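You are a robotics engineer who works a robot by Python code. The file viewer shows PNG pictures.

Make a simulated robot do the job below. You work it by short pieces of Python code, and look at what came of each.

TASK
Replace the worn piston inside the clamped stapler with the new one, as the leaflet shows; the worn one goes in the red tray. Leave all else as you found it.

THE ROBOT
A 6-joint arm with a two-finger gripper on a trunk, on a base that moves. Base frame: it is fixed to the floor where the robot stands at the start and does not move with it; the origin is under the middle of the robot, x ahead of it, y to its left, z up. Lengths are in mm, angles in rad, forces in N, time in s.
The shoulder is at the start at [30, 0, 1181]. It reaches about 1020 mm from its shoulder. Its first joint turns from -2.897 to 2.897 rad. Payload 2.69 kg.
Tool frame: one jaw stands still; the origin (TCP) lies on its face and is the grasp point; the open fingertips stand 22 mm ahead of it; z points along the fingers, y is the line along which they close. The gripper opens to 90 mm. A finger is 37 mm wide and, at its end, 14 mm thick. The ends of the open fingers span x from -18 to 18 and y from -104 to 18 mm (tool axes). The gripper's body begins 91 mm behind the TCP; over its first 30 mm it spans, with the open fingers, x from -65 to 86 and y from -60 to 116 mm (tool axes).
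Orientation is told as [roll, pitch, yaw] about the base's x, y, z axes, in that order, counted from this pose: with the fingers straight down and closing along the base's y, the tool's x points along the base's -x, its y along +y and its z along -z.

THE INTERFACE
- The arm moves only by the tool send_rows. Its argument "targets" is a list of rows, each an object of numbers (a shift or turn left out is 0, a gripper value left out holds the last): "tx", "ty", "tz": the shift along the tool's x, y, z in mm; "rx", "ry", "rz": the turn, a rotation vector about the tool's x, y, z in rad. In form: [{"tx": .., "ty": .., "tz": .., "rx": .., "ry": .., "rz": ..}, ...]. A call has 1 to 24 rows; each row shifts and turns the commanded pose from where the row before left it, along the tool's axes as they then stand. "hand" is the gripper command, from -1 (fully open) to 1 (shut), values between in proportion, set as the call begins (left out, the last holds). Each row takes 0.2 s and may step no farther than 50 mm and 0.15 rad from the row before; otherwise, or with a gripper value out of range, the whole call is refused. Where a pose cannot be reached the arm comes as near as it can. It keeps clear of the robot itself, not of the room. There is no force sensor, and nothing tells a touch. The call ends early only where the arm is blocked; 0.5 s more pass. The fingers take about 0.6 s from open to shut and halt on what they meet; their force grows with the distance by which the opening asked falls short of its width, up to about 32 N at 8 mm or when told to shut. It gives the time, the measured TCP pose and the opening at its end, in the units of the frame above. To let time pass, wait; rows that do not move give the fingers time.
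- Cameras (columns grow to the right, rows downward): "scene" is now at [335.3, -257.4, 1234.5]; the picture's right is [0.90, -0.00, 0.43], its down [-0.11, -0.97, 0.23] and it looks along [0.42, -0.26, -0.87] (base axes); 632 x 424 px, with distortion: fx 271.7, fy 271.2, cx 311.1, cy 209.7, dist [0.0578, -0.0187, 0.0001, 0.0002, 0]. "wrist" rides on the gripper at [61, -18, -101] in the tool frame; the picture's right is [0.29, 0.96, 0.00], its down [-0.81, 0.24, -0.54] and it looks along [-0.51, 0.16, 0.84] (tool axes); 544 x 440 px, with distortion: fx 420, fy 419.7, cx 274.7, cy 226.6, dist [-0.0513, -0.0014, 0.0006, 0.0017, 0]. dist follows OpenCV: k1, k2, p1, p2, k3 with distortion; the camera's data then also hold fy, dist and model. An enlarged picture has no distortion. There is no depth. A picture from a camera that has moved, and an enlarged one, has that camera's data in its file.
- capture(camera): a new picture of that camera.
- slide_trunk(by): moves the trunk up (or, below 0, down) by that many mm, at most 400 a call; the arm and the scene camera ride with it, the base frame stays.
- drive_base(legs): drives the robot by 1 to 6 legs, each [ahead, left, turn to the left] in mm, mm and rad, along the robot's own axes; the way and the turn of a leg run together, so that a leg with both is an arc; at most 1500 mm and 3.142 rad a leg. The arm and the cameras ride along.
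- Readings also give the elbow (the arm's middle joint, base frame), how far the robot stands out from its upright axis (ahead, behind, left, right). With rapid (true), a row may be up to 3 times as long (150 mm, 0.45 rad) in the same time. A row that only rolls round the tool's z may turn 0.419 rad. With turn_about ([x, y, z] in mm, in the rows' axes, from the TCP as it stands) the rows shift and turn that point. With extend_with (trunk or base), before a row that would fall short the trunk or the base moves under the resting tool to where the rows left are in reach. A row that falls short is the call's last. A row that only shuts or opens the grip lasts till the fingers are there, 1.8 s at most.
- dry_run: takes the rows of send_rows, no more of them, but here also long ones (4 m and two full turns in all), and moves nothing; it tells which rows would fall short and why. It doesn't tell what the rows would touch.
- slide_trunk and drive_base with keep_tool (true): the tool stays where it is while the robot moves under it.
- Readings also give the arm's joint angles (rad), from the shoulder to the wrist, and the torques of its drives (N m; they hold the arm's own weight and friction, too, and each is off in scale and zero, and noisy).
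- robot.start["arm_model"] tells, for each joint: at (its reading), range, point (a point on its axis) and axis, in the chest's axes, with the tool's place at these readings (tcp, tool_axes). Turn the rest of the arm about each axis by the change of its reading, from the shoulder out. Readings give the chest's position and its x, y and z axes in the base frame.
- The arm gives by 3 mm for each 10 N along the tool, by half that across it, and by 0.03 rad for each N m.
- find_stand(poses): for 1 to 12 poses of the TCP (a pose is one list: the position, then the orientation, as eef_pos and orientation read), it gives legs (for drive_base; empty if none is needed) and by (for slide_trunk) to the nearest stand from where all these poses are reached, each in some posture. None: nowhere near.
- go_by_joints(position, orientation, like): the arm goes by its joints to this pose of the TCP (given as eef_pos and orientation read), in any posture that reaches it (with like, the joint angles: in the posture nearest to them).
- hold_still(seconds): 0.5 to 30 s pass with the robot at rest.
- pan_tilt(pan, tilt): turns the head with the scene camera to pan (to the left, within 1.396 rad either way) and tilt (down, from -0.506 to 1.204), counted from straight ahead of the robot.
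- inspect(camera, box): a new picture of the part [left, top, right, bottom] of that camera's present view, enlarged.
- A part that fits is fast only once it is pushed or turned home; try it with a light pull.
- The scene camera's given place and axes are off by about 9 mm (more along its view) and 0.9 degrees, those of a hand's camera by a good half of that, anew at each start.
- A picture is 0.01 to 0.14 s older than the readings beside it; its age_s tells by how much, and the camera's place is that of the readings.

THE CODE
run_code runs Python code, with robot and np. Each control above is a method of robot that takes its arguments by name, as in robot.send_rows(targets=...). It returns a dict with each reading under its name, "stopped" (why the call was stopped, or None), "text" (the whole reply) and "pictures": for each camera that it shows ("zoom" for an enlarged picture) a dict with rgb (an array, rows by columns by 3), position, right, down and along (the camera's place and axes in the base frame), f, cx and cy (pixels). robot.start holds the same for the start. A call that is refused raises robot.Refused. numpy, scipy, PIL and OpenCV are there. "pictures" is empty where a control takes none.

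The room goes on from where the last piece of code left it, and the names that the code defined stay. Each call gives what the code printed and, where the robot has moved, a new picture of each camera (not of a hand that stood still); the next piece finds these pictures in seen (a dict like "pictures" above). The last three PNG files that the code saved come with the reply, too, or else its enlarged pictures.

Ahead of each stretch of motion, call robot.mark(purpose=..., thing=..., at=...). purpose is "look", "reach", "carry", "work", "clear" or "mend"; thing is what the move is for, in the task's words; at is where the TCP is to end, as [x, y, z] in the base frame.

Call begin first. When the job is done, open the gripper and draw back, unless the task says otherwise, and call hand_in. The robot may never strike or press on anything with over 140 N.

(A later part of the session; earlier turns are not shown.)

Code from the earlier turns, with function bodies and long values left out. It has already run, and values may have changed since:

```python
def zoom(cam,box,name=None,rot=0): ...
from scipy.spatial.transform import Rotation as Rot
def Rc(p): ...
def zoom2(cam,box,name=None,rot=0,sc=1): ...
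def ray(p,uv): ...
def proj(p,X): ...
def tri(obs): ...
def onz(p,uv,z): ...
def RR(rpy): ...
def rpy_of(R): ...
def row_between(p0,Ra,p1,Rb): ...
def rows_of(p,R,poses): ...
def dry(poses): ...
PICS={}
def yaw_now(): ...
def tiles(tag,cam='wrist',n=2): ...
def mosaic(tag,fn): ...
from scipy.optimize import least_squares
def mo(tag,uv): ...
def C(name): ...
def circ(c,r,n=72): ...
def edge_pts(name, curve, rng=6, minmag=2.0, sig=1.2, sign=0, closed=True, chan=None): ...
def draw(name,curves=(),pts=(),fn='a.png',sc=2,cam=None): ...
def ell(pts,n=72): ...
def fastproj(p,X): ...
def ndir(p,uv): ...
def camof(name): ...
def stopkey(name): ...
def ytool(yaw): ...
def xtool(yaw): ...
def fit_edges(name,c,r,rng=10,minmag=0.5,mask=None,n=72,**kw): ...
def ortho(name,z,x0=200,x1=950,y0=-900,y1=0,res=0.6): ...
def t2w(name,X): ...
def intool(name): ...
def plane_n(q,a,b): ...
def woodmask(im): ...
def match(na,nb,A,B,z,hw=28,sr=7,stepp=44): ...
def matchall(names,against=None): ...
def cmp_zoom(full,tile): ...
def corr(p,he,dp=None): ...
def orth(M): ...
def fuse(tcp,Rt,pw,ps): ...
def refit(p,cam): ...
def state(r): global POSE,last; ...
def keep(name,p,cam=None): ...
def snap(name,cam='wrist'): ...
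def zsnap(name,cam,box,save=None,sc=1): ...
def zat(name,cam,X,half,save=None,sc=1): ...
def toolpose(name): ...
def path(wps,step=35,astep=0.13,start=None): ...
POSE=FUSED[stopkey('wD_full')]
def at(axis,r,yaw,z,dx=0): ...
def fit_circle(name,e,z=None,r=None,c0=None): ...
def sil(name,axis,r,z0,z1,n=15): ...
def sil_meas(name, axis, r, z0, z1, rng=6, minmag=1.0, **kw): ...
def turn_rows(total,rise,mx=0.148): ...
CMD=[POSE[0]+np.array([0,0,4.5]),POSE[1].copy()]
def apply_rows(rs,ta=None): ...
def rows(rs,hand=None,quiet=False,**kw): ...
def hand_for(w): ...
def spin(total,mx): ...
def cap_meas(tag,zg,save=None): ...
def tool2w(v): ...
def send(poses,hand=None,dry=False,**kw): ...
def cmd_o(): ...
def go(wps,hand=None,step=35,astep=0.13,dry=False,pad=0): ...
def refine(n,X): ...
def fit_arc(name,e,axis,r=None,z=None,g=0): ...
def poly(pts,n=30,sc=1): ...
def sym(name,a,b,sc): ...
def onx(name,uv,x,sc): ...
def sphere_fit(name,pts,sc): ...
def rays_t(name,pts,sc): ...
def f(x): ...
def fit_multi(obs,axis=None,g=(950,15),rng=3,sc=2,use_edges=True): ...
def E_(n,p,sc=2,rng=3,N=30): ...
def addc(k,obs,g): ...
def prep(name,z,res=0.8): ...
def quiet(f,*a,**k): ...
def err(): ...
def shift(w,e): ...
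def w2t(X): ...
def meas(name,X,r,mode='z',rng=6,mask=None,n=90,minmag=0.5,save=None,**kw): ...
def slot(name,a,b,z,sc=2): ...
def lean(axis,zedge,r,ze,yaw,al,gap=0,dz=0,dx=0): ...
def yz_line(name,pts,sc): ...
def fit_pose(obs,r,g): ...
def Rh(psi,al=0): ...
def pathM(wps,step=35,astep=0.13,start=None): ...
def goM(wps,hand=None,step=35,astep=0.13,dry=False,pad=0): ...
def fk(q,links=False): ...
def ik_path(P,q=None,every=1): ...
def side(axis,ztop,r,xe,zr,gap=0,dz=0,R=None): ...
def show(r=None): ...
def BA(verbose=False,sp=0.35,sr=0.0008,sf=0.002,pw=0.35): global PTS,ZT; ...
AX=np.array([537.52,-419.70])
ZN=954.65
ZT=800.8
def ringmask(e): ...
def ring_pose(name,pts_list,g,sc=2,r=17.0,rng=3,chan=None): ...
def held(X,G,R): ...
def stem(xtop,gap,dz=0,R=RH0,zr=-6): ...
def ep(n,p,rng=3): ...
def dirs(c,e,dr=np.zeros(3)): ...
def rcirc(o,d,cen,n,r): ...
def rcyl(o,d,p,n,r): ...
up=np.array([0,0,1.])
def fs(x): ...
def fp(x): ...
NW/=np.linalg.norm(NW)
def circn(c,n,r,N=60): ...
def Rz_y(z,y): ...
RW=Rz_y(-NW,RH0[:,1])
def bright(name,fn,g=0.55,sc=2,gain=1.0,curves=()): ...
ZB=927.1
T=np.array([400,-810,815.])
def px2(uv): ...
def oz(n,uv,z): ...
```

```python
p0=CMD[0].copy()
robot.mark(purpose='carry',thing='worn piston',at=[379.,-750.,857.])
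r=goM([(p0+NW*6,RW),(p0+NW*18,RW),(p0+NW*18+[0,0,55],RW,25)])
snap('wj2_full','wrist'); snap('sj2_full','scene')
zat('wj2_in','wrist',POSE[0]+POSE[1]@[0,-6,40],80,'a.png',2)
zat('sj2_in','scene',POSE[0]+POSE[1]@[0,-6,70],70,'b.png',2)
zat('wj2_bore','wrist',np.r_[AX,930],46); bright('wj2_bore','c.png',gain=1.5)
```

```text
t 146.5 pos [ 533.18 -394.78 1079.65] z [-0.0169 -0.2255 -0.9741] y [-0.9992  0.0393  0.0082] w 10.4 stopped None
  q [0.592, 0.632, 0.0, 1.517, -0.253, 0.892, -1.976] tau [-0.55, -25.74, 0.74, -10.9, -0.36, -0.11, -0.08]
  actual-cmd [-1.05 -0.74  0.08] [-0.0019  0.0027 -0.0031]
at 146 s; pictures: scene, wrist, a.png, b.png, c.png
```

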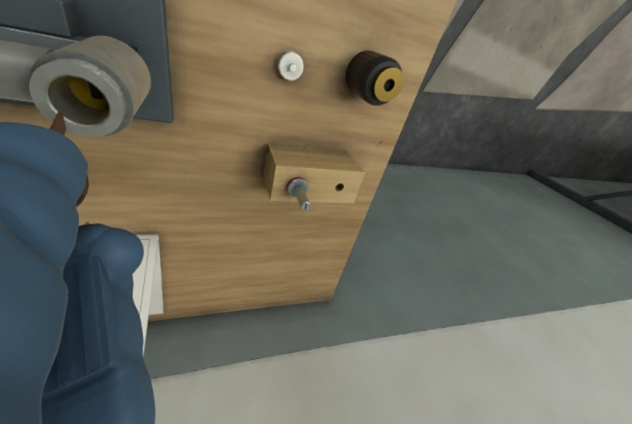

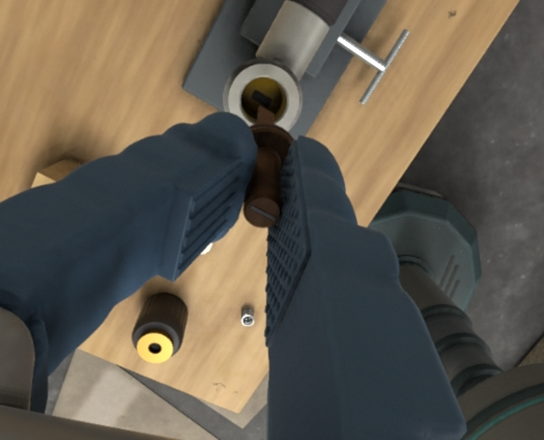

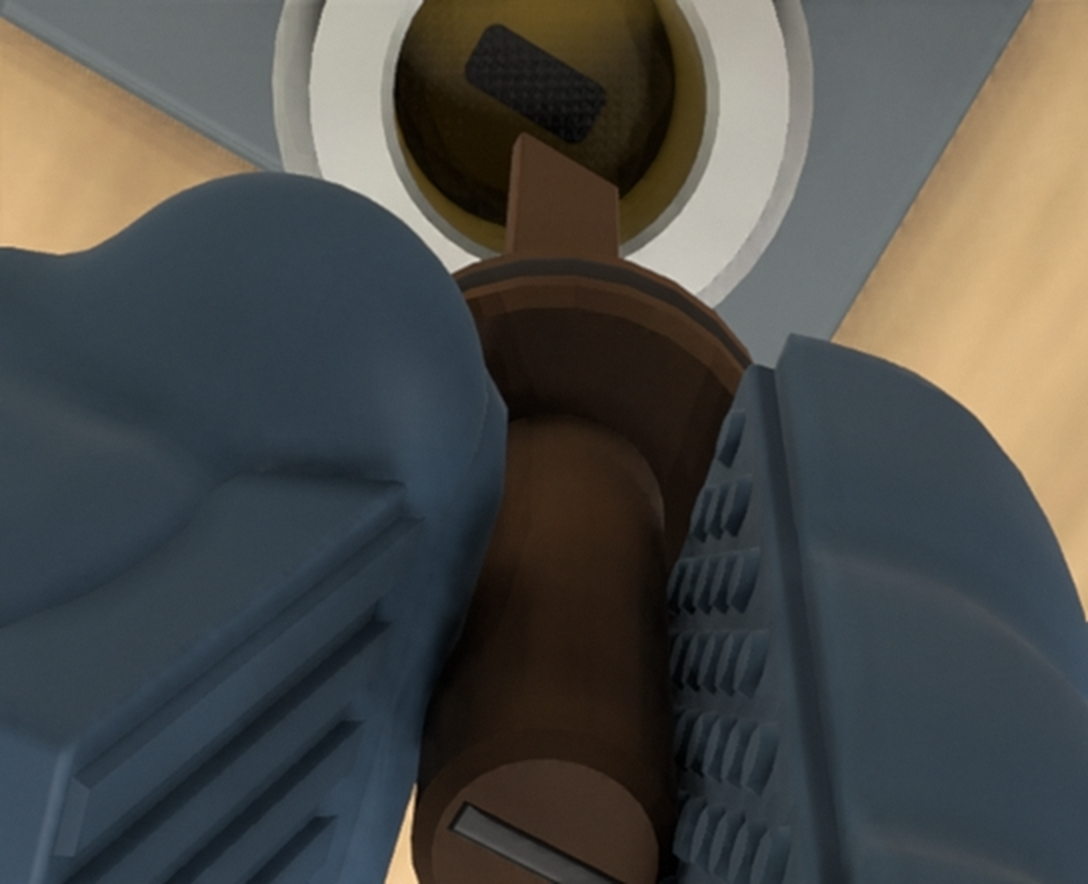

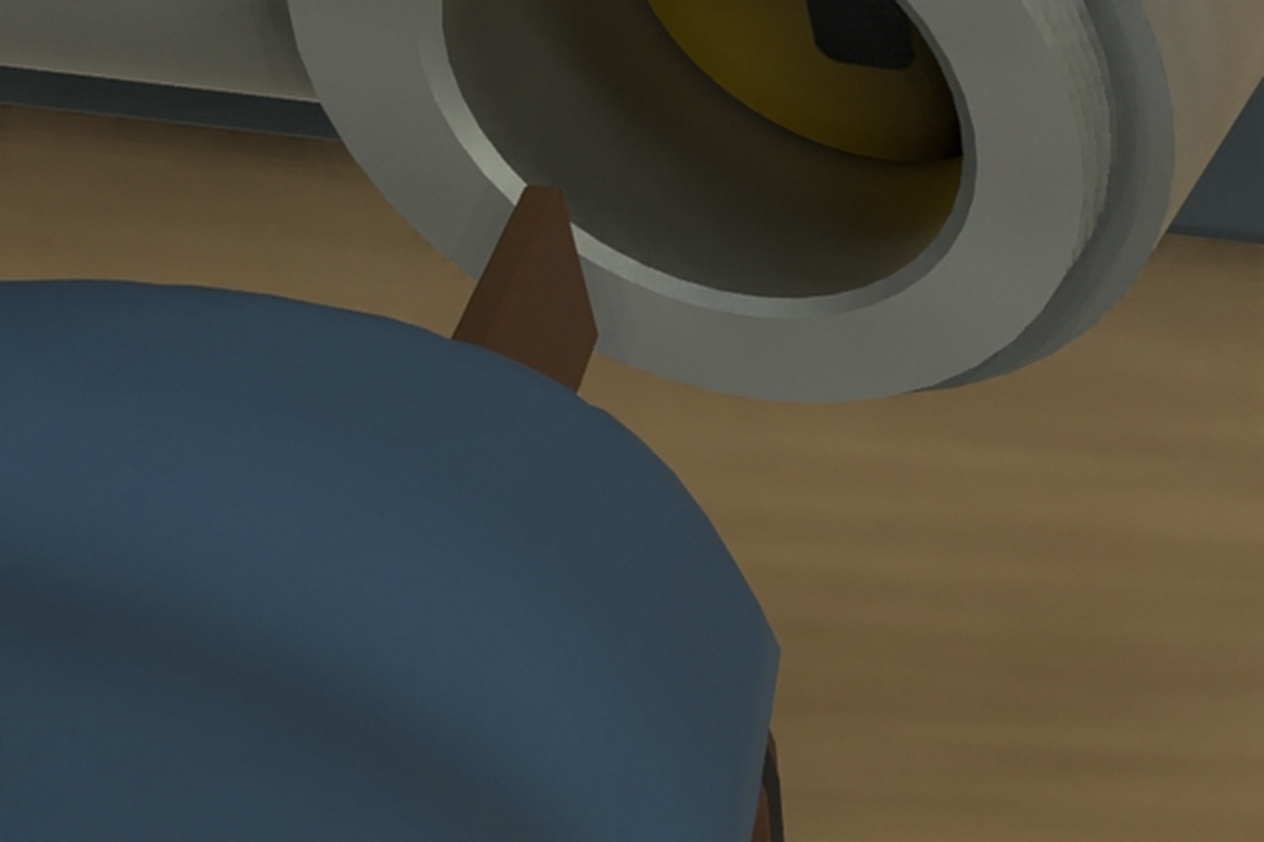

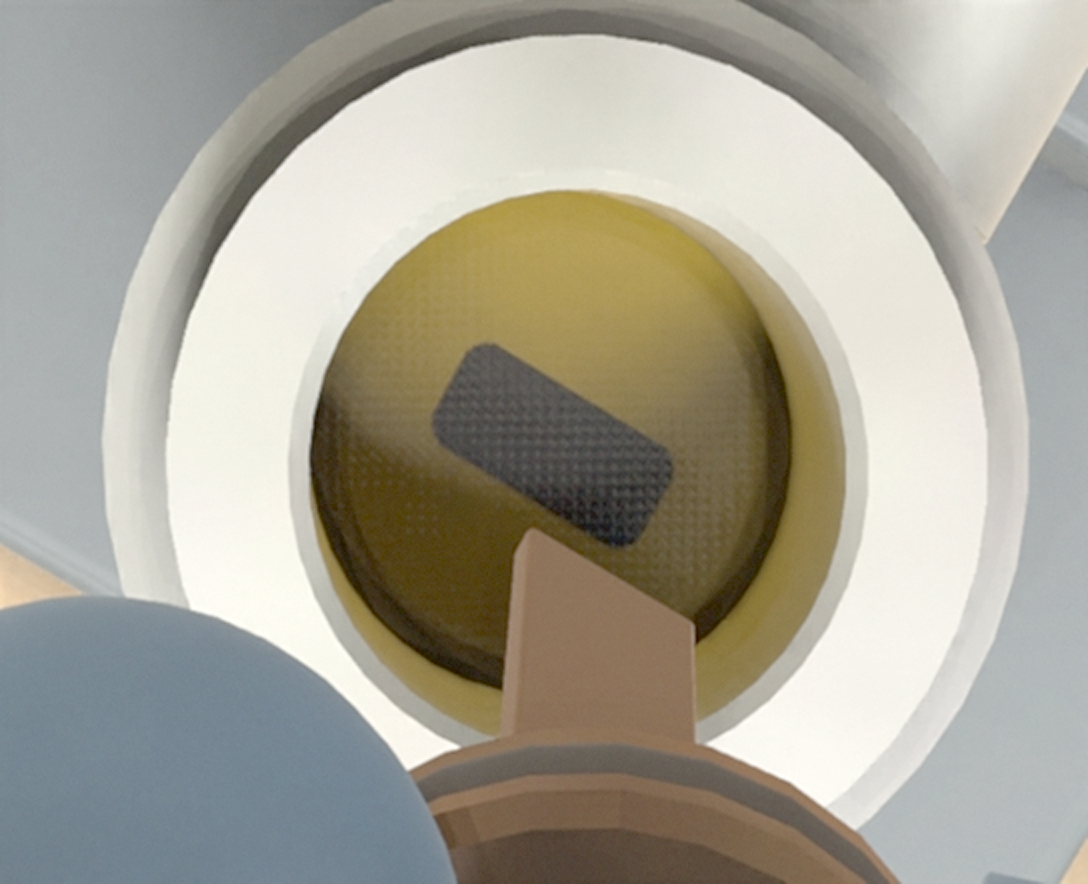

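```python
def fixscene(name,arcs,g=None):
    # arcs: list of (pts2x, centre, r); returns corrected camera
    c=C(name); E=[(ep(name,p),np.array(X,float),r) for p,X,r in arcs]
    def f(x): return np.concatenate([rcirc(c['position']+x[3:],dirs(c,e,x[:3]),X,up,r) for e,X,r in E]+[x[3:]*0.3,x[:3]*30])
    s=least_squares(f,np.zeros(6),loss='soft_l1',f_scale=.15); print(name,s.x.round(4),np.sqrt(np.mean(s.fun**2)).round(3))
    c2=dict(c); Q=Rot.from_rotvec(s.x[:3]).as_matrix()
    for k in ('right','down','along'): c2[k]=Q@np.array(c[k])
    c2['position']=c['position']+s.x[3:]; return c2
c2=fixscene('sj2_in',[([(290,5),(305,70),(345,145),(400,215),(465,270)],np.r_[AX,ZN],20.5),([(615,362),(700,388),(800,402),(900,392)],np.r_[AX,ZN],20.5),
  ([(590,235),(680,280),(780,297),(870,283),(930,245),(960,185),(958,110),(930,40)],np.r_[AX,953.6],13.3),([(1135,8),(1168,90),(1172,170),(1150,250),(1100,320),(1020,368)],np.r_[AX,944.8],24)])
cb=C('wj2_bore')
X1=tri([(cb,px2((694,624))),(c2,px2((526,187)))]); print(X1, POSE[1].T@(X1[0]-POSE[0]))
X2=tri([(cb,px2((518,545))),(c2,px2((598,335)))]); print(X2, POSE[1].T@(X2[0]-POSE[0]))
X3=tri([(cb,px2((531,528))),(c2,px2((566,336)))]); print(X3, POSE[1].T@(X3[0]-POSE[0]))
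e=np.vstack([ep('wj2_bore',p) for p in [[(505,350),(660,443)],[(668,485),(640,535)],[(605,542),(445,447)],[(436,405),(468,352)]]])
d=dirs(cb,e); h=cb['position']+d*((ZB-cb['position'][2])/d[:,2])[:,None]; v=h[:,:2]-AX
def fr(x):
    a=x[2]; u=(v-x[:2])@[np.cos(a),np.sin(a)]; w=(v-x[:2])@[-np.sin(a),np.cos(a)]; return np.maximum(np.abs(u)-x[3],np.abs(w)-x[4])
s=least_squares(fr,[0,0,-.28,6.5,3],loss='soft_l1',f_scale=.1); print('slot',s.x.round(3),np.sqrt(np.mean(s.fun**2)))
e=ep('wj2_bore',[(168,450),(185,330),(235,220),(330,120),(440,58),(580,35),(720,70),(840,150),(935,265),(985,410),(975,550),(925,680),(850,785)])
d=dirs(cb,e); s=least_squares(lambda x:rcirc(cb['position'],d,x,up,20.5),np.r_[AX,ZN],loss='soft_l1',f_scale=.1); print('neck',s.x.round(2),np.sqrt(np.mean(s.fun**2)))
```

```text
sj2_in [ 0.0032 -0.004  -0.0127 -0.354  -1.629  -0.27  ] 0.106
(array([ 533. , -416. ,  986.6]), [0.1, 0.1]) [-0.3622 -1.4223 95.432 ]
(array([ 541.3, -417.3,  986. ]), [0.1, 0.1]) [ 0.4658 -9.7716 96.1693]
(array([ 540.9, -418.3,  987. ]), [0.0, 0.0]) [ 1.6797 -9.4029 95.4274]
slot [-0.182 -0.14  -0.283  6.596  3.082] 0.02489551841010856
neck [ 537.41 -419.65  955.16] 0.05949643356764029
at 146 s; pictures: none, as the robot has not moved
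```

```python
def boxpts(x,y,z,n=5):
    return np.array([[a,b,c] for a in np.linspace(*x,n) for b in np.linspace(*y,n) for c in np.linspace(*z,n)])
BODY=np.vstack([boxpts((-65,86),(-60,116),(-200,-91),7),boxpts((-90,-40),(10,116),(-140,-70)),boxpts((-18,18),(-60,30),(-91,-20)),boxpts((-18,18),(-40,16),(-20,22))])
PIST=np.array([[0,-5.5,z] for z in np.linspace(22,96,12)])
def segd(P,a,b):
    a=np.array(a,float); b=np.array(b,float); t=np.clip((P-a)@(b-a)/((b-a)@(b-a)),0,1); return np.linalg.norm(P-a-t[:,None]*(b-a),axis=1)
UT=np.array([-0.277,-0.961]); VT=np.array([0.961,-0.277]); TC=np.array([391.,-783.])
def clear(p,R,pts):
    P=p+pts@R.T; o={}
    o['handle']=(segd(P,[537.5,-419.7,917],[481.6,-612,917])-24).min()
    o['neck']=(segd(P,[537.5,-419.7,800],[537.5,-419.7,935])-28).min()
    o['T']=(segd(P,[445,-425,831],[428,-510,831])-8).min()
    on=((P[:,:2]-[237,-851])@VT>-5); o['table']=(P[on,2]-ZT).min() if on.any() else 999
    u=np.abs((P[:,:2]-TC)@UT)-81; v=np.abs((P[:,:2]-TC)@VT)-58.5; dd=np.where((u<0)&(v<0),np.abs(np.maximum(u,v)),np.hypot(np.maximum(u,0),np.maximum(v,0)))
    o['rim']=np.hypot(dd,np.maximum(P[:,2]-835,0)).min()
    return {k:int(v) for k,v in o.items()}
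def Rpt(psi,th):
    z=np.array([np.cos(psi)*np.cos(th),np.sin(psi)*np.cos(th),-np.sin(th)]); return Rz_y(z,np.cross(z,up))
RTR=Rpt(np.radians(-74),np.radians(30)); dT=np.array([np.cos(np.radians(-74)),np.sin(np.radians(-74))])
tipT=np.r_[TC+50*dT,809.]
fin=held(tipT,[0,-5.5,96],RTR); print(fin[0])
RM=Rot.from_rotvec(Rot.from_matrix(RTR@RW.T).as_rotvec()*0.55).as_matrix()@RW
W=[((440,-570,1050),RM,40),(fin[0]+[4,30,105],RTR,40),(fin[0]+[0,0,40],RTR,25)]
P=pathM(W+[fin])
for p,R in P: print(p.round(0),clear(p,R,BODY),clear(p,R,PIST))
ik_path(P,every=3); print(goM(W+[fin],dry=True)['text'])
```

```text
[ 376.5789 -752.6613  857.    ]
[ 519. -423. 1075.] {'handle': 107, 'neck': 85, 'T': 217, 'table': 247, 'rim': 352} {'handle': 42, 'neck': 31, 'T': 165, 'table': 182, 'rim': 311}
[ 503. -453. 1070.] {'handle': 102, 'neck': 82, 'T': 208, 'table': 241, 'rim': 325} {'handle': 39, 'neck': 58, 'T': 159, 'table': 179, 'rim': 277}
[ 487. -482. 1065.] {'handle': 96, 'neck': 88, 'T': 200, 'table': 235, 'rim': 299} {'handle': 38, 'neck': 91, 'T': 155, 'table': 177, 'rim': 244}
[ 471. -511. 1060.] {'handle': 91, 'neck': 103, 'T': 194, 'table': 230, 'rim': 274} {'handle': 37, 'neck': 124, 'T': 155, 'table': 176, 'rim': 213}
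[ 456. -541. 1055.] {'handle': 87, 'neck': 124, 'T': 189, 'table': 225, 'rim': 252} {'handle': 37, 'neck': 154, 'T': 164, 'table': 175, 'rim': 186}
[ 440. -570. 1050.] {'handle': 82, 'neck': 132, 'T': 191, 'table': 220, 'rim': 227} {'handle': 41, 'neck': 182, 'T': 180, 'table': 174, 'rim': 164}
[ 428. -601. 1032.] {'handle': 65, 'neck': 124, 'T': 185, 'table': 202, 'rim': 194} {'handle': 53, 'neck': 205, 'T': 195, 'table': 161, 'rim': 136}
[ 416. -631. 1015.] {'handle': 52, 'neck': 128, 'T': 162, 'table': 185, 'rim': 163} {'handle': 73, 'neck': 232, 'T': 208, 'table': 149, 'rim': 115}
[ 404. -662.  997.] {'handle': 55, 'neck': 139, 'T': 149, 'table': 168, 'rim': 136} {'handle': 91, 'neck': 261, 'T': 218, 'table': 136, 'rim': 105}
[ 392. -692.  980.] {'handle': 56, 'neck': 151, 'T': 148, 'table': 143, 'rim': 117} {'handle': 110, 'neck': 292, 'T': 234, 'table': 124, 'rim': 97}
[ 381. -723.  962.] {'handle': 58, 'neck': 164, 'T': 143, 'table': 118, 'rim': 101} {'handle': 135, 'neck': 324, 'T': 253, 'table': 113, 'rim': 86}
[ 379. -733.  940.] {'handle': 52, 'neck': 164, 'T': 130, 'table': 96, 'rim': 82} {'handle': 141, 'neck': 333, 'T': 253, 'table': 91, 'rim': 67}
[ 378. -743.  919.] {'handle': 52, 'neck': 166, 'T': 119, 'table': 74, 'rim': 62} {'handle': 150, 'neck': 343, 'T': 255, 'table': 69, 'rim': 48}
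[ 377. -753.  897.] {'handle': 56, 'neck': 171, 'T': 108, 'table': 53, 'rim': 44} {'handle': 162, 'neck': 352, 'T': 260, 'table': 48, 'rim': 34}
[ 377. -753.  877.] {'handle': 55, 'neck': 171, 'T': 93, 'table': 33, 'rim': 31} {'handle': 166, 'neck': 352, 'T': 256, 'table': 28, 'rim': 31}
[ 377. -753.  857.] {'handle': 56, 'neck': 171, 'T': 79, 'table': 13, 'rim': 16} {'handle': 172, 'neck': 352, 'T': 255, 'table': 8, 'rim': 31}
0 [ 519. -423. 1075.] [ 0.63  0.63  1.55 -0.34  0.8  -1.97] res 0.0 wrist [ 518. -353. 1302.]
3 [ 471. -511. 1060.] [ 0.75  0.64  1.66 -0.69  0.53 -1.84] res 0.0 wrist [ 457. -393. 1266.]
6 [ 428. -601. 1032.] [ 0.88  0.72  1.71 -1.49  0.33 -1.24] res 0.0 wrist [ 396. -441. 1206.]
9 [ 392. -692.  980.] [ 1.02  0.91  1.62 -2.52  0.42 -0.4 ] res 0.0 wrist [ 342. -502. 1113.]
12 [ 378. -743.  919.] [ 1.08  1.1   1.46 -2.75  0.49 -0.24] res 0.0 wrist [ 321. -545. 1038.]
15 [ 377. -753.  857.] [ 1.09  1.24  1.35 -2.79  0.52 -0.21] res 0.0 wrist [ 320. -555.  976.]
16 every row is in reach
every row is in reach
at 146 s; pictures: scene, wrist
```

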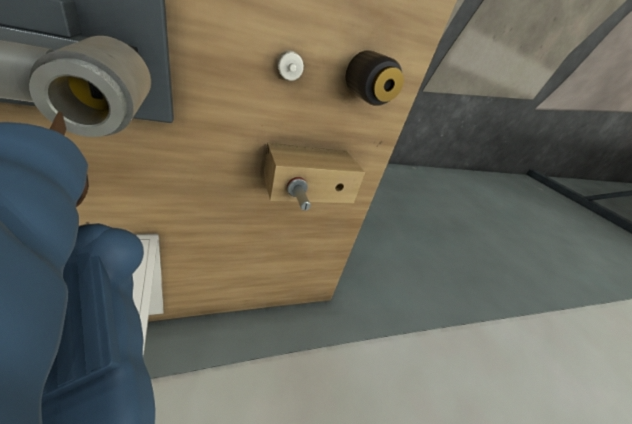

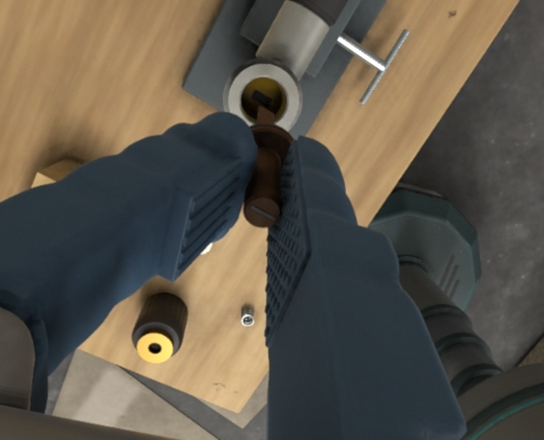

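```python
psi=np.radians(-79); RTR=Rpt(psi,np.radians(33)); dT=np.array([np.cos(psi),np.sin(psi)])
tipT=np.r_[TC+48*dT+[-4,0],808.]
fin=held(tipT,[0,-5.5,96],RTR); print(fin[0])
RM=Rot.from_rotvec(Rot.from_matrix(RTR@RW.T).as_rotvec()*0.55).as_matrix()@RW
W=[((445,-570,1050),RM,36),(fin[0]+[4,30,105],RTR,36),(fin[0]+[0,0,35],RTR,28)]
P=pathM(W+[fin])
cl=[(clear(p,R,BODY),clear(p,R,PIST)) for p,R in P]
print({k:min(min(a[k],b[k]) for a,b in cl) for k in cl[0][0]})
q=ik_path(P,every=4)
if min(min(a['handle'],b['handle']) for a,b in cl)>25:
    robot.mark(purpose='carry',thing='worn piston',at=list(map(float,fin[0])))
    r=goM(W)
    snap('wk2_full','wrist'); snap('sk2_full','scene')
```

```text
[ 375.3974 -752.1344  860.2853]
{'handle': 35, 'neck': 30, 'T': 83, 'table': 7, 'rim': 19}
0 [ 519. -423. 1075.] [ 0.63  0.64  1.54 -0.33  0.81 -1.97] res 0.0 wrist [ 520. -354. 1302.]
4 [ 460. -541. 1055.] [ 0.78  0.66  1.64 -0.8   0.51 -1.76] res 0.0 wrist [ 447. -411. 1254.]
8 [ 412. -646. 1008.] [ 0.93  0.81  1.63 -1.75  0.35 -1.01] res 0.0 wrist [ 385. -474. 1170.]
12 [ 378. -732.  942.] [ 1.05  1.04  1.48 -2.46  0.44 -0.45] res 0.0 wrist [ 340. -536. 1072.]
15 [ 375. -752.  860.] [ 1.07  1.23  1.33 -2.53  0.46 -0.38] res 0.0 wrist [ 337. -556.  990.]
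t 149.9 pos [ 375.06 -753.38  895.02] z [ 0.1644 -0.8239 -0.5424] y [-0.9815 -0.1913 -0.007 ] w 10.4 stopped None
  q [1.07, 1.145, 0.0, 1.391, -2.522, 0.449, -0.396] tau [-0.5, -31.74, 0.66, -9.16, -0.3, 1.42, -0.12]
  actual-cmd [-0.34 -1.25 -0.27] [-0.0013 -0.0074  0.0005]
at 150 s; pictures: scene, wrist
```

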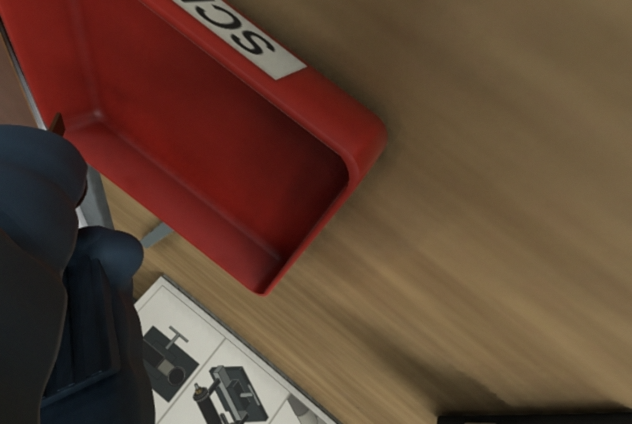

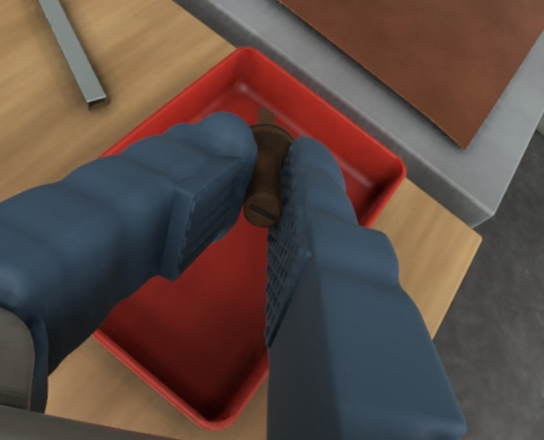

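```python
def rect(c,u,v,hu,hv,z,n=20):
    t=np.linspace(-1,1,n); P=[c+u*hu*a+v*hv*s for s in(1,-1) for a in t]+[c+u*hu*s+v*hv*a for s in(1,-1) for a in t]; return np.c_[P,np.full(len(P),z)]
cu=[rect(TC,UT,VT,81,58.5,835),rect(TC,UT,VT,77,54.5,804)]
draw('wk2_full',[fastproj(C('wk2_full'),c) for c in cu],pts=fastproj(C('wk2_full'),tipT),fn='a.png')
```

```text
at 150 s; pictures: a.png
```

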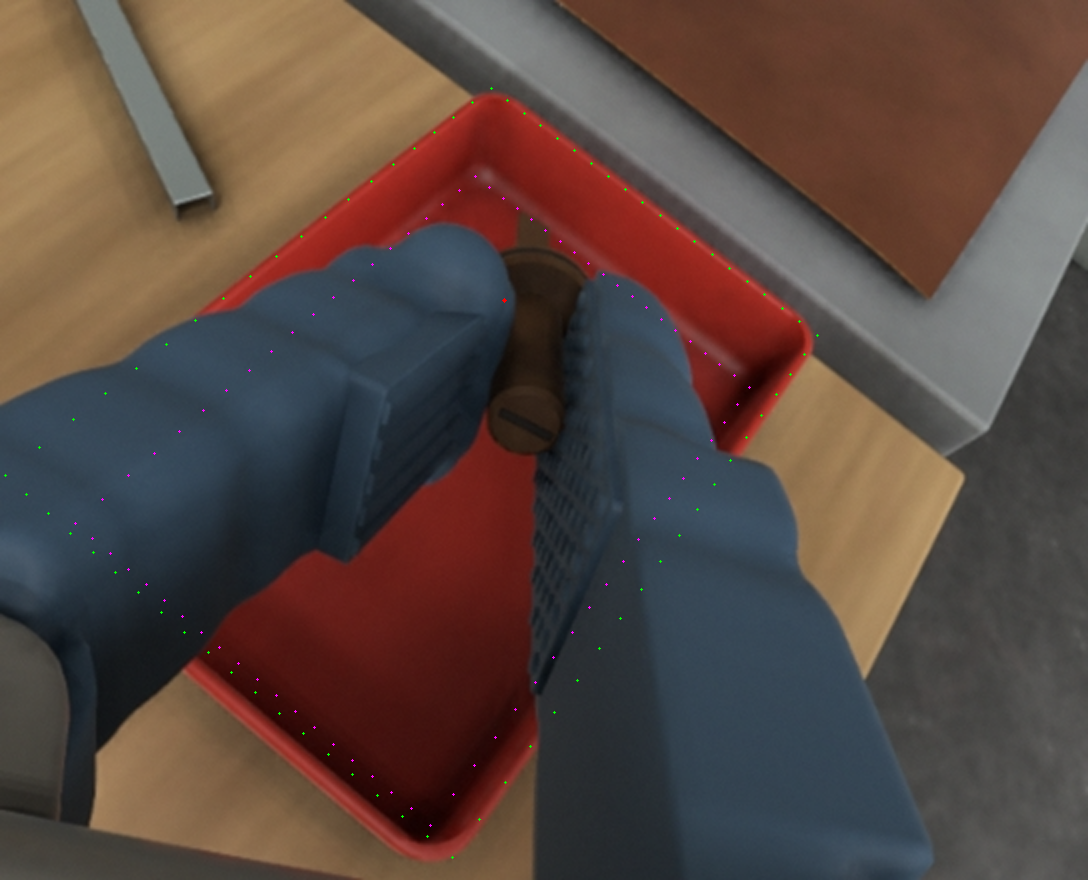

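```python
r=goM([(fin[0]+[0,0,8],RTR,28),(fin[0]+[0,0,-2.5],RTR)])
robot.mark(purpose='clear',thing='worn piston',at=list(map(float,fin[0]+[4,30,105])))
r=rows([{},{}],hand=hand_for(36))
snap('wl2_full','wrist'); snap('sl2_full','scene')
```

```text
t 150.6 pos [ 374.06 -751.84  858.17] z [ 0.1646 -0.8237 -0.5426] y [-0.9814 -0.1921 -0.0061] w 10.4 stopped None
  q [1.07, 1.22, 0.0, 1.351, -2.56, 0.476, -0.353] tau [0.17, -32.44, 0.8, -8.85, -0.26, 1.31, -0.15]
  actual-cmd [-1.33  0.3   0.38] [-0.0012 -0.0065  0.0013]
t 151.6 pos [ 374.59 -752.2   858.07] z [ 0.1635 -0.8221 -0.5454] y [-0.9815 -0.1915 -0.0055] w 36.5 stopped None
  q [1.068, 1.22, 0.0, 1.349, -2.553, 0.473, -0.36] tau [-0.05, -31.89, 0.76, -8.93, -0.23, 1.36, -0.09]
  actual-cmd [-0.8  -0.06  0.28] [ 0.0019 -0.0053  0.0007]
at 152 s; pictures: scene, wrist
```

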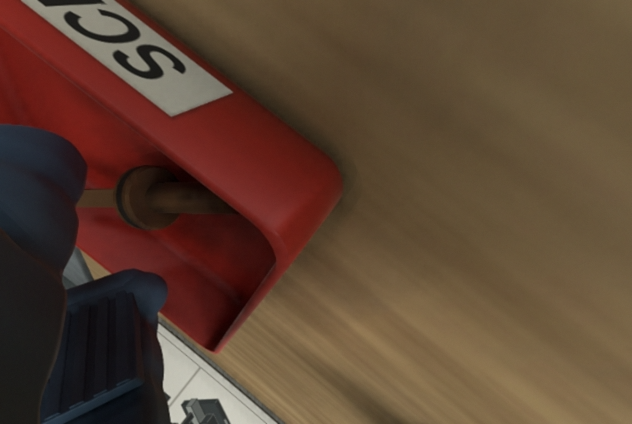

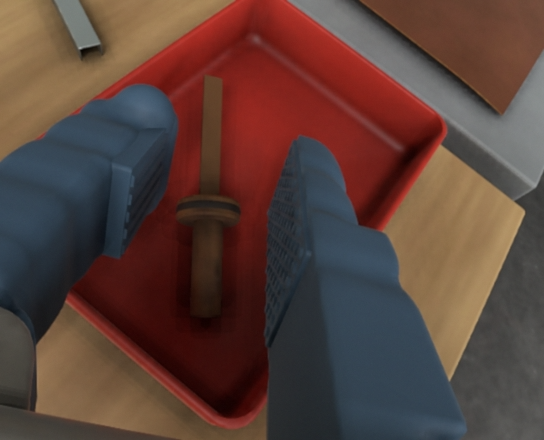

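```python
def sphere_fit(name,pts,rho=7.0):
    c=C(name); e=ep(name,pts,rng=3); d=dirs(c,e); t,R=toolpose(name); d=d@R; o=R.T@(c['position']-t)
    def f(x): v=x-o; return np.linalg.norm(v-d*(d@v)[:,None],axis=1)-rho
    s=least_squares(f,[8,-18,8.],loss='soft_l1',f_scale=.05); return s.x.round(2),np.sqrt(np.mean(s.fun**2)).round(3),o.round(1)
for rho in (7,7.5,8,8.5): print(rho,sphere_fit('wj2_in',[(160,208),(200,185),(270,173),(340,186),(400,222),(445,272),(470,320)],rho))
bright('sj2_full','a.png',g=.6); bright('wj2_full','b.png',g=.6)
```

```text
7 (array([  67.96,  -20.31, -113.92]), np.float64(0.0), array([  61.3,  -20.8, -116.1]))
7.5 (array([  68.43,  -20.28, -113.77]), np.float64(0.0), array([  61.3,  -20.8, -116.1]))
8 (array([  68.9 ,  -20.25, -113.61]), np.float64(0.0), array([  61.3,  -20.8, -116.1]))
8.5 (array([  69.38,  -20.22, -113.45]), np.float64(0.0), array([  61.3,  -20.8, -116.1]))
at 152 s; pictures: a.png, b.png
```

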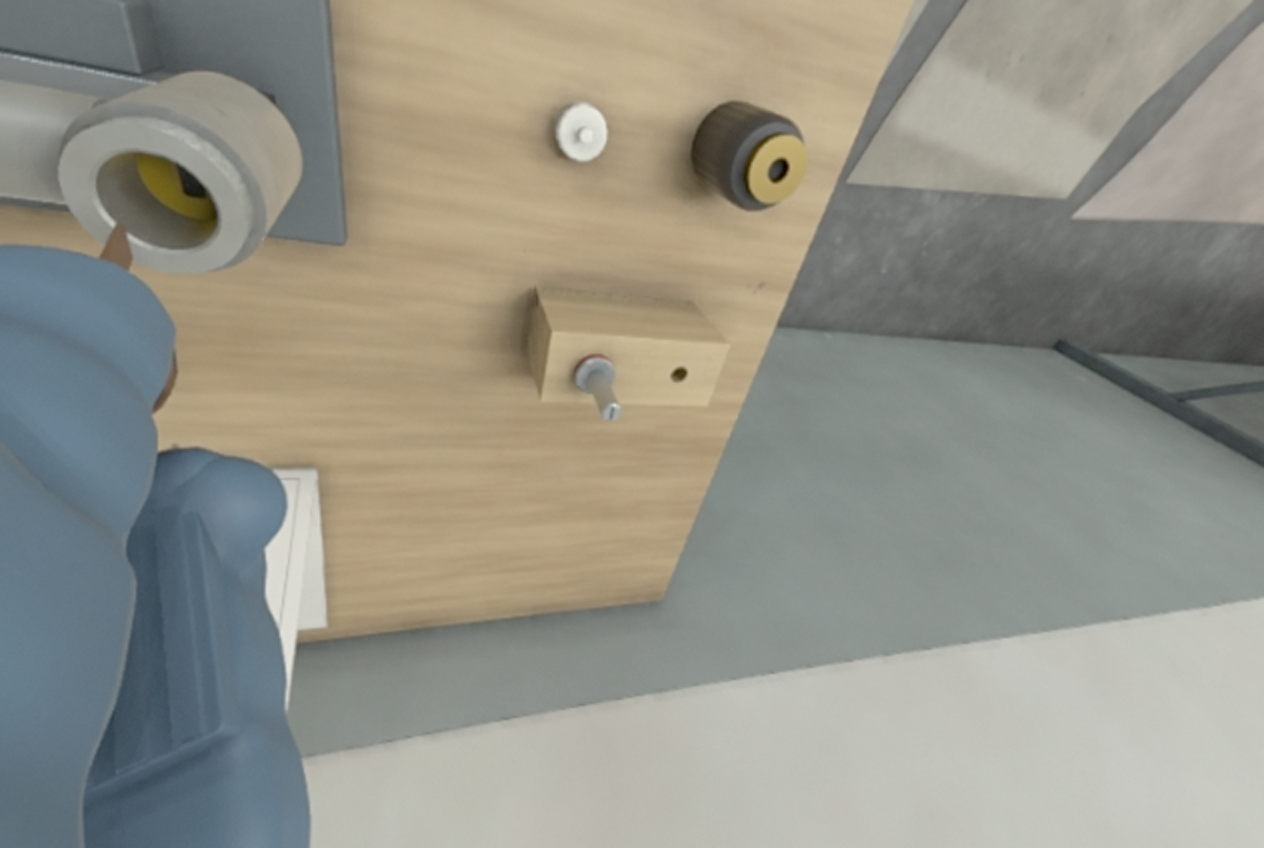

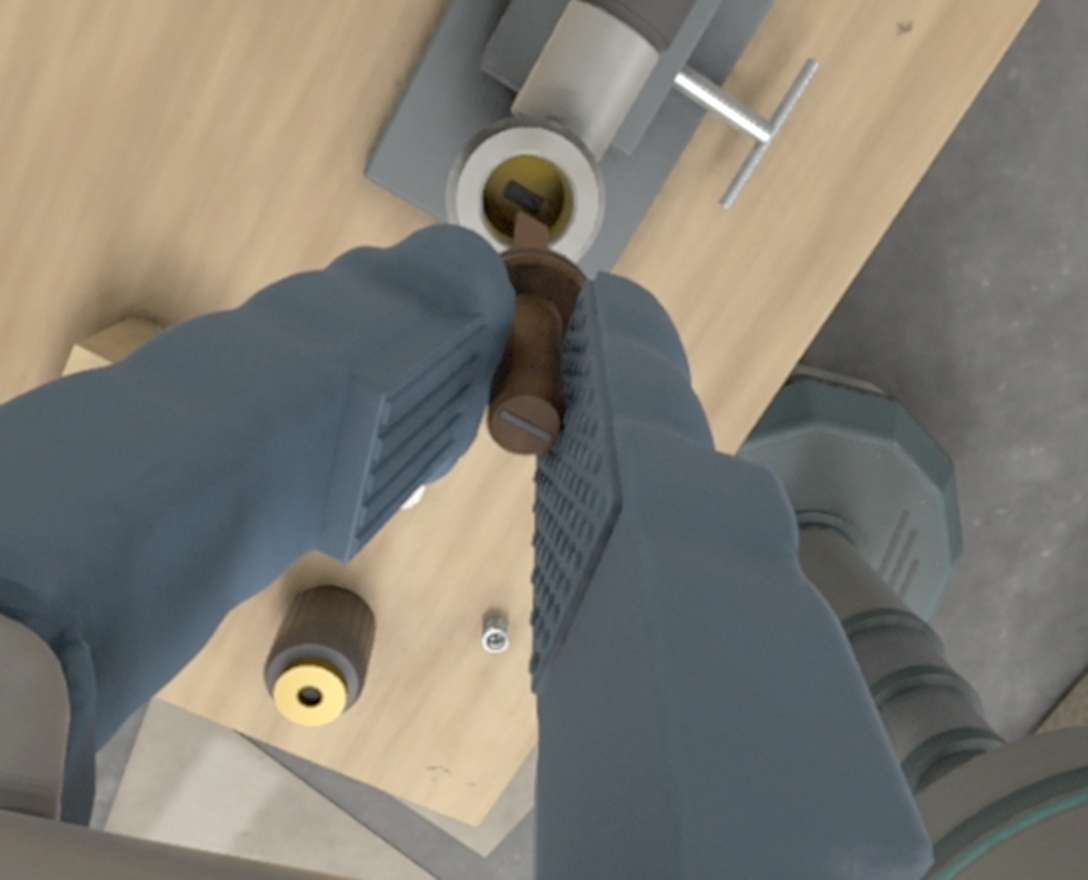

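```python
def tdirs(c,name,pts,rng=3):
    e=ep(name,pts,rng=rng); d=dirs(c,e); t,R=toolpose(name); return R.T@(c['position']-t),d@R
ow,dw=tdirs(C('wj2_in'),'wj2_in',[(160,208),(200,185),(270,173),(340,186),(400,222),(445,272),(470,320)])
c3=dict(C('sj2_full')); Q=Rc(c2)@Rc(C('sj2_in')).T
for k in ('right','down','along'): c3[k]=Q@np.array(c3[k])
c3['position']=c2['position']
o2,d2=tdirs(c3,'sj2_full',[(228,456),(252,459),(274,473),(286,498),(282,524),(268,542)],rng=2)
def f(x):
    out=[]
    for o,d,sg in ((ow,dw,1),(o2,d2,-1)):
        v=np.array([sg*x[0],x[1],x[2]])-o; out.append(np.linalg.norm(v-d*(d@v)[:,None],axis=1)-x[3])
    return np.concatenate(out)
s=least_squares(f,[9,-20,10,9],loss='soft_l1',f_scale=.1,bounds=([0,-30,-10,4],[20,-10,25,14])); print(s.x.round(2),np.sqrt(np.mean(s.fun**2)),o2)
zat('wl2_in','wrist',[385,-790,815],130,'a.png',2)
```

```text
[ 13.79 -21.71   4.22   8.81] 0.08174381982274481 [-42.4379  43.9715 -79.6352]
at 152 s; pictures: a.png
```

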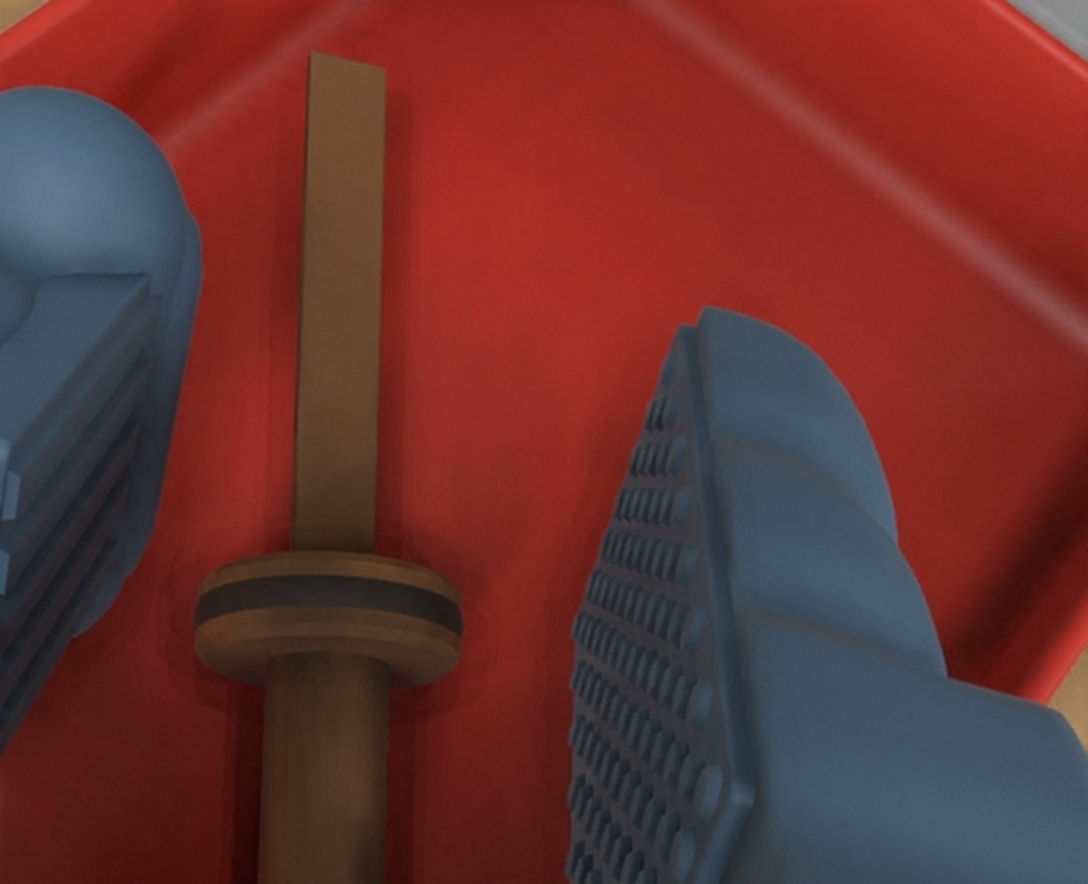

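```python
YV=1.536; RV=RR([0,0,YV]); PN=np.array([679.7,-284,913.3])
RM2=Rot.from_rotvec(Rot.from_matrix(RV@RTR.T).as_rotvec()*0.42).as_matrix()@RTR
RM3=Rot.from_rotvec(Rot.from_matrix(RV@RTR.T).as_rotvec()*0.9).as_matrix()@RTR
preN=held(PN,[0,-9,32],RV)
W=[(fin[0]+[0,6,35],RTR,38),(fin[0]+[6,40,110],RTR,42),((445,-580,1040),RM2,42),((625,-335,1015),RM3,45),(preN[0]+[-3,-4,22],RV,40),preN]
P=pathM(W)
cl=[clear(p,R,BODY) for p,R in P]
print({k:min(a[k] for a in cl) for k in cl[0]},len(P))
q=ik_path(P,every=4); print(goM(W,dry=True)['text'])
```

```text
{'handle': 42, 'neck': 36, 'T': 107, 'table': 57, 'rim': 40} 17
0 [ 375. -746.  895.] [ 1.06  1.14  1.41 -2.51  0.46 -0.4 ] res 0.0 wrist [ 337. -550. 1025.]
4 [ 413. -646. 1005.] [ 0.93  0.81  1.62 -1.64  0.33 -1.13] res 0.0 wrist [ 385. -480. 1173.]
8 [ 496. -510. 1033.] [ 0.73  0.72  1.55 -0.53  0.59 -1.96] res 0.0 wrist [ 484. -409. 1248.]
12 [ 599. -370. 1019.] [ 0.53  0.81  1.36 -0.18  0.88 -1.99] res 0.0 wrist [ 595. -330. 1253.]
16 [ 671. -284.  945.] [ 0.41  1.02  1.15 -0.    0.98 -1.95] res 0.0 wrist [ 671. -284. 1183.]
17 every row is in reach
every row is in reach
at 152 s; pictures: scene, wrist
```

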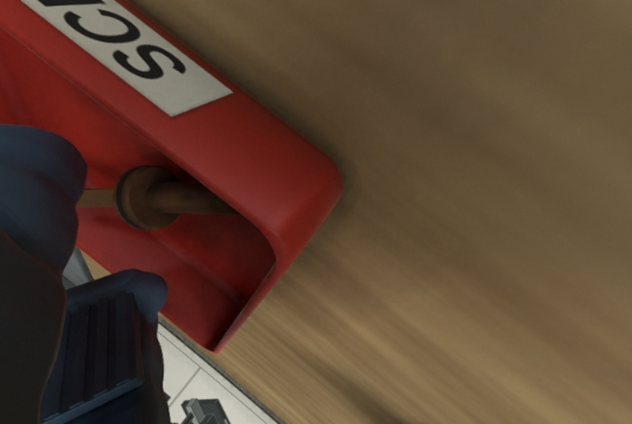

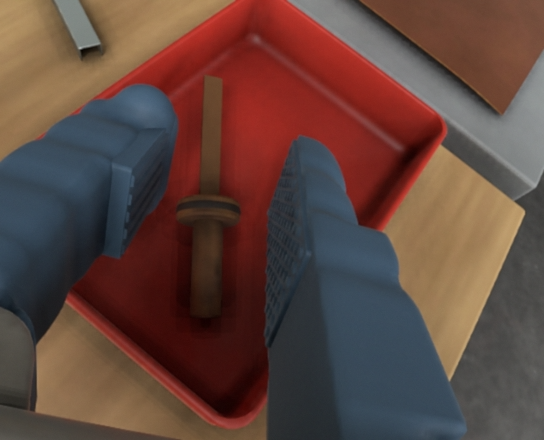

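```python
robot.mark(purpose='reach',thing='new piston',at=list(map(float,held(PN,[0,-6,-4],RV)[0])))
r=goM(W)
snap('wm2_full','wrist'); snap('sm2_full','scene')
zat('wm2_in','wrist',PN-[0,0,20],62)
cur=[circn(PN,up,5),circn(PN-up*38,up,6),circn(PN-up*39,up,12.9)]
draw('wm2_in',[fastproj(C('wm2_in'),c) for c in cur],fn='a.png')
zat('sm2_in','scene',PN-[0,0,25],70,'b.png',2)
```

```text
t 155.4 pos [ 668.52 -285.46  945.64] z [-0.0005  0.0017 -1.    ] y [-0.9994  0.035   0.0006] w 36.5 stopped None
  q [0.421, 1.002, 0.0, 1.171, 0.002, 0.965, -1.958] tau [-0.2, -31.35, 0.57, -10.78, 0.12, -0.01, -0.17]
  actual-cmd [-2.18 -1.77  0.34] [ 0.0017  0.0005 -0.0002]
at 155 s; pictures: scene, wrist, a.png, b.png
```

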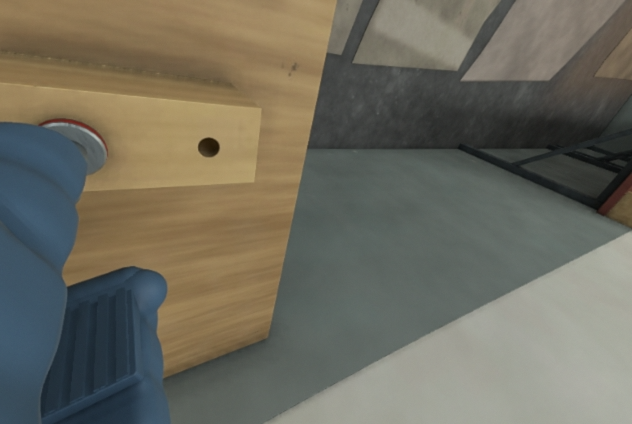

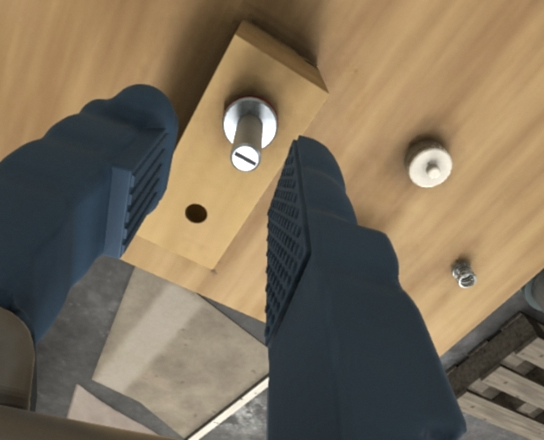

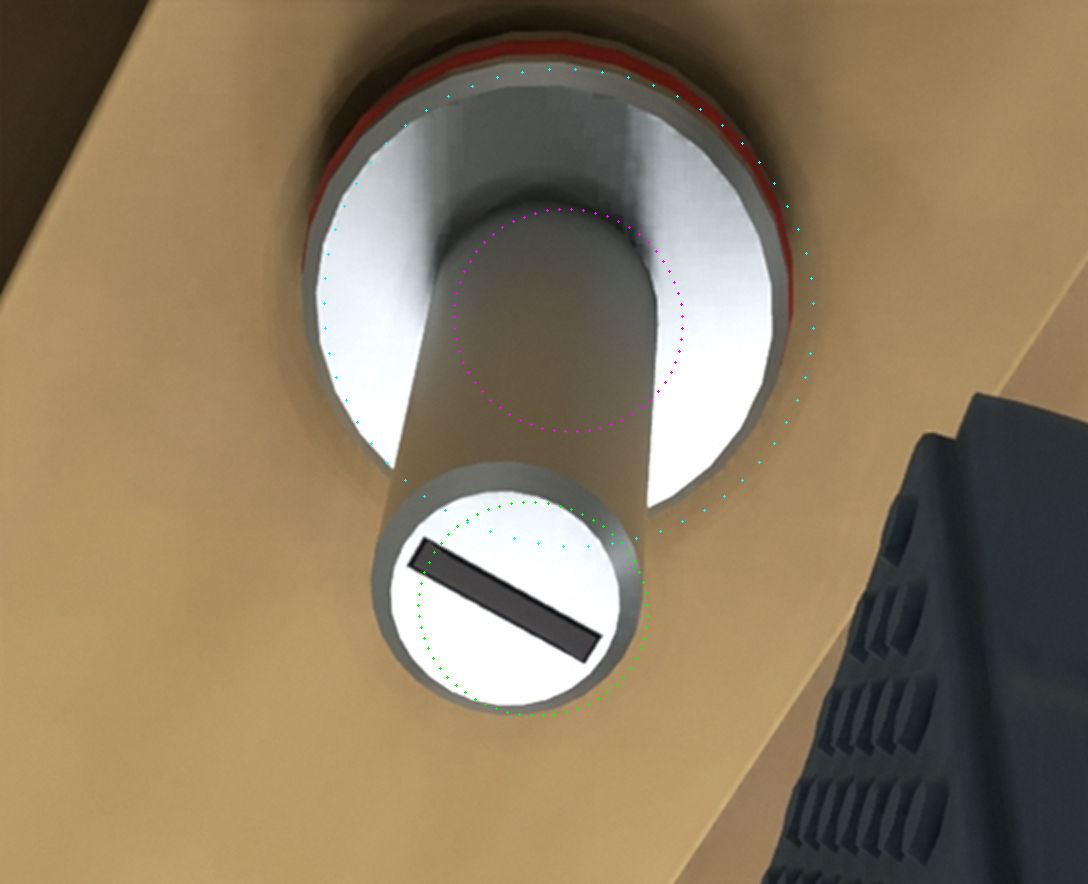

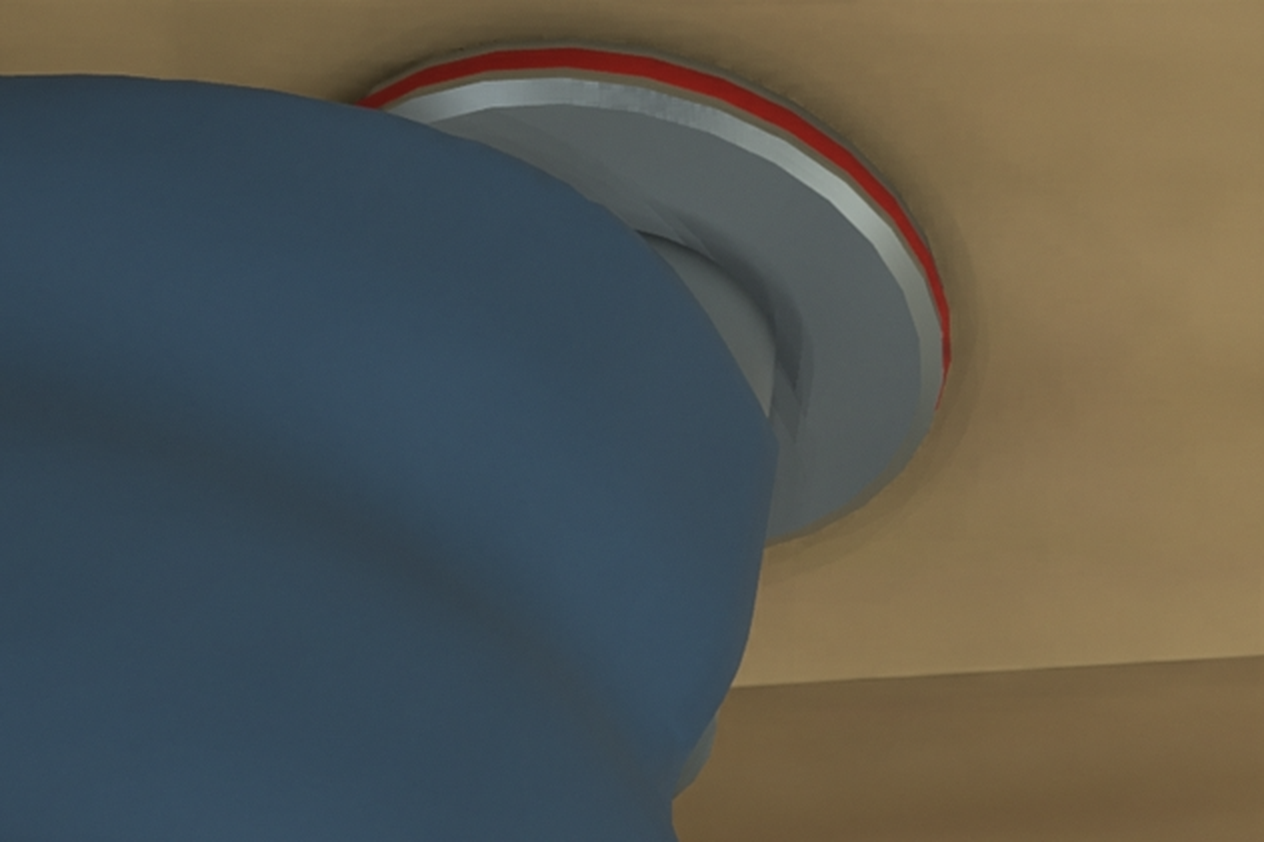

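```python
def ell(cx,cy,rx,ry,a0=0,a1=360,n=25): t=np.radians(np.linspace(a0,a1,n)); return list(zip(cx+rx*np.cos(t),cy+ry*np.sin(t)))
c=C('wm2_in'); o=c['position']
e1=edge_pts('wm2_in',px2(ell(505,598,114,107,n=60)),rng=2,closed=False,minmag=1); d1=dirs(c,e1)
s=least_squares(lambda x:rcirc(o,d1,x,up,5.0),PN,loss='soft_l1',f_scale=.03); print('top',s.x.round(2),np.sqrt(np.mean(s.fun**2)))
s=least_squares(lambda x:rcirc(o,d1,np.r_[x[:2],913.3],up,x[2]),[680,-284,5],loss='soft_l1',f_scale=.03); print('top z fixed',s.x.round(2),np.sqrt(np.mean(s.fun**2))); PN2=np.r_[s.x[:2],913.3]
e2=np.vstack([ep('wm2_in',[(385,460),(345,405),(322,345),(317,280),(335,210),(375,150),(420,112)],2),ep('wm2_in',[(665,122),(715,165),(752,220),(772,290),(765,370),(730,445),(690,485)],2)]); d2=dirs(c,e2)
for z in (874,875.3,876.5):
    s=least_squares(lambda x:rcirc(o,d2,np.r_[x[:2],z],up,x[2]),[680,-284,12],loss='soft_l1',f_scale=.03); print('head',z,s.x.round(2),np.sqrt(np.mean(s.fun**2)))
e3=ep('wm2_in',[(432,541),(595,631)],2); e4=ep('wm2_in',[(414,569),(580,660)],2)
for e in (e3,e4):
    d=dirs(c,e); h=o+d*((913.3-o[2])/d[:,2])[:,None]; print('ang',np.arctan(np.polyfit(h[:,0],h[:,1],1)[0]))
print(POSE[1].T@(PN2-POSE[0]))
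```

```text
top [ 680.98 -283.92  912.73] 0.009399873998242082
top z fixed [ 681.   -284.16    4.98] 0.009363951365138437
head 874 [ 680.95 -283.65   12.02] 0.02802243227185205
head 875.3 [ 681.   -284.09   11.93] 0.027826810151171184
head 876.5 [ 681.04 -284.5    11.86] 0.027646255234354922
ang -0.284620137799654
ang -0.2819748924070202
[ -1.6807 -12.4453  32.333 ]
at 155 s; pictures: none, as the robot has not moved
```

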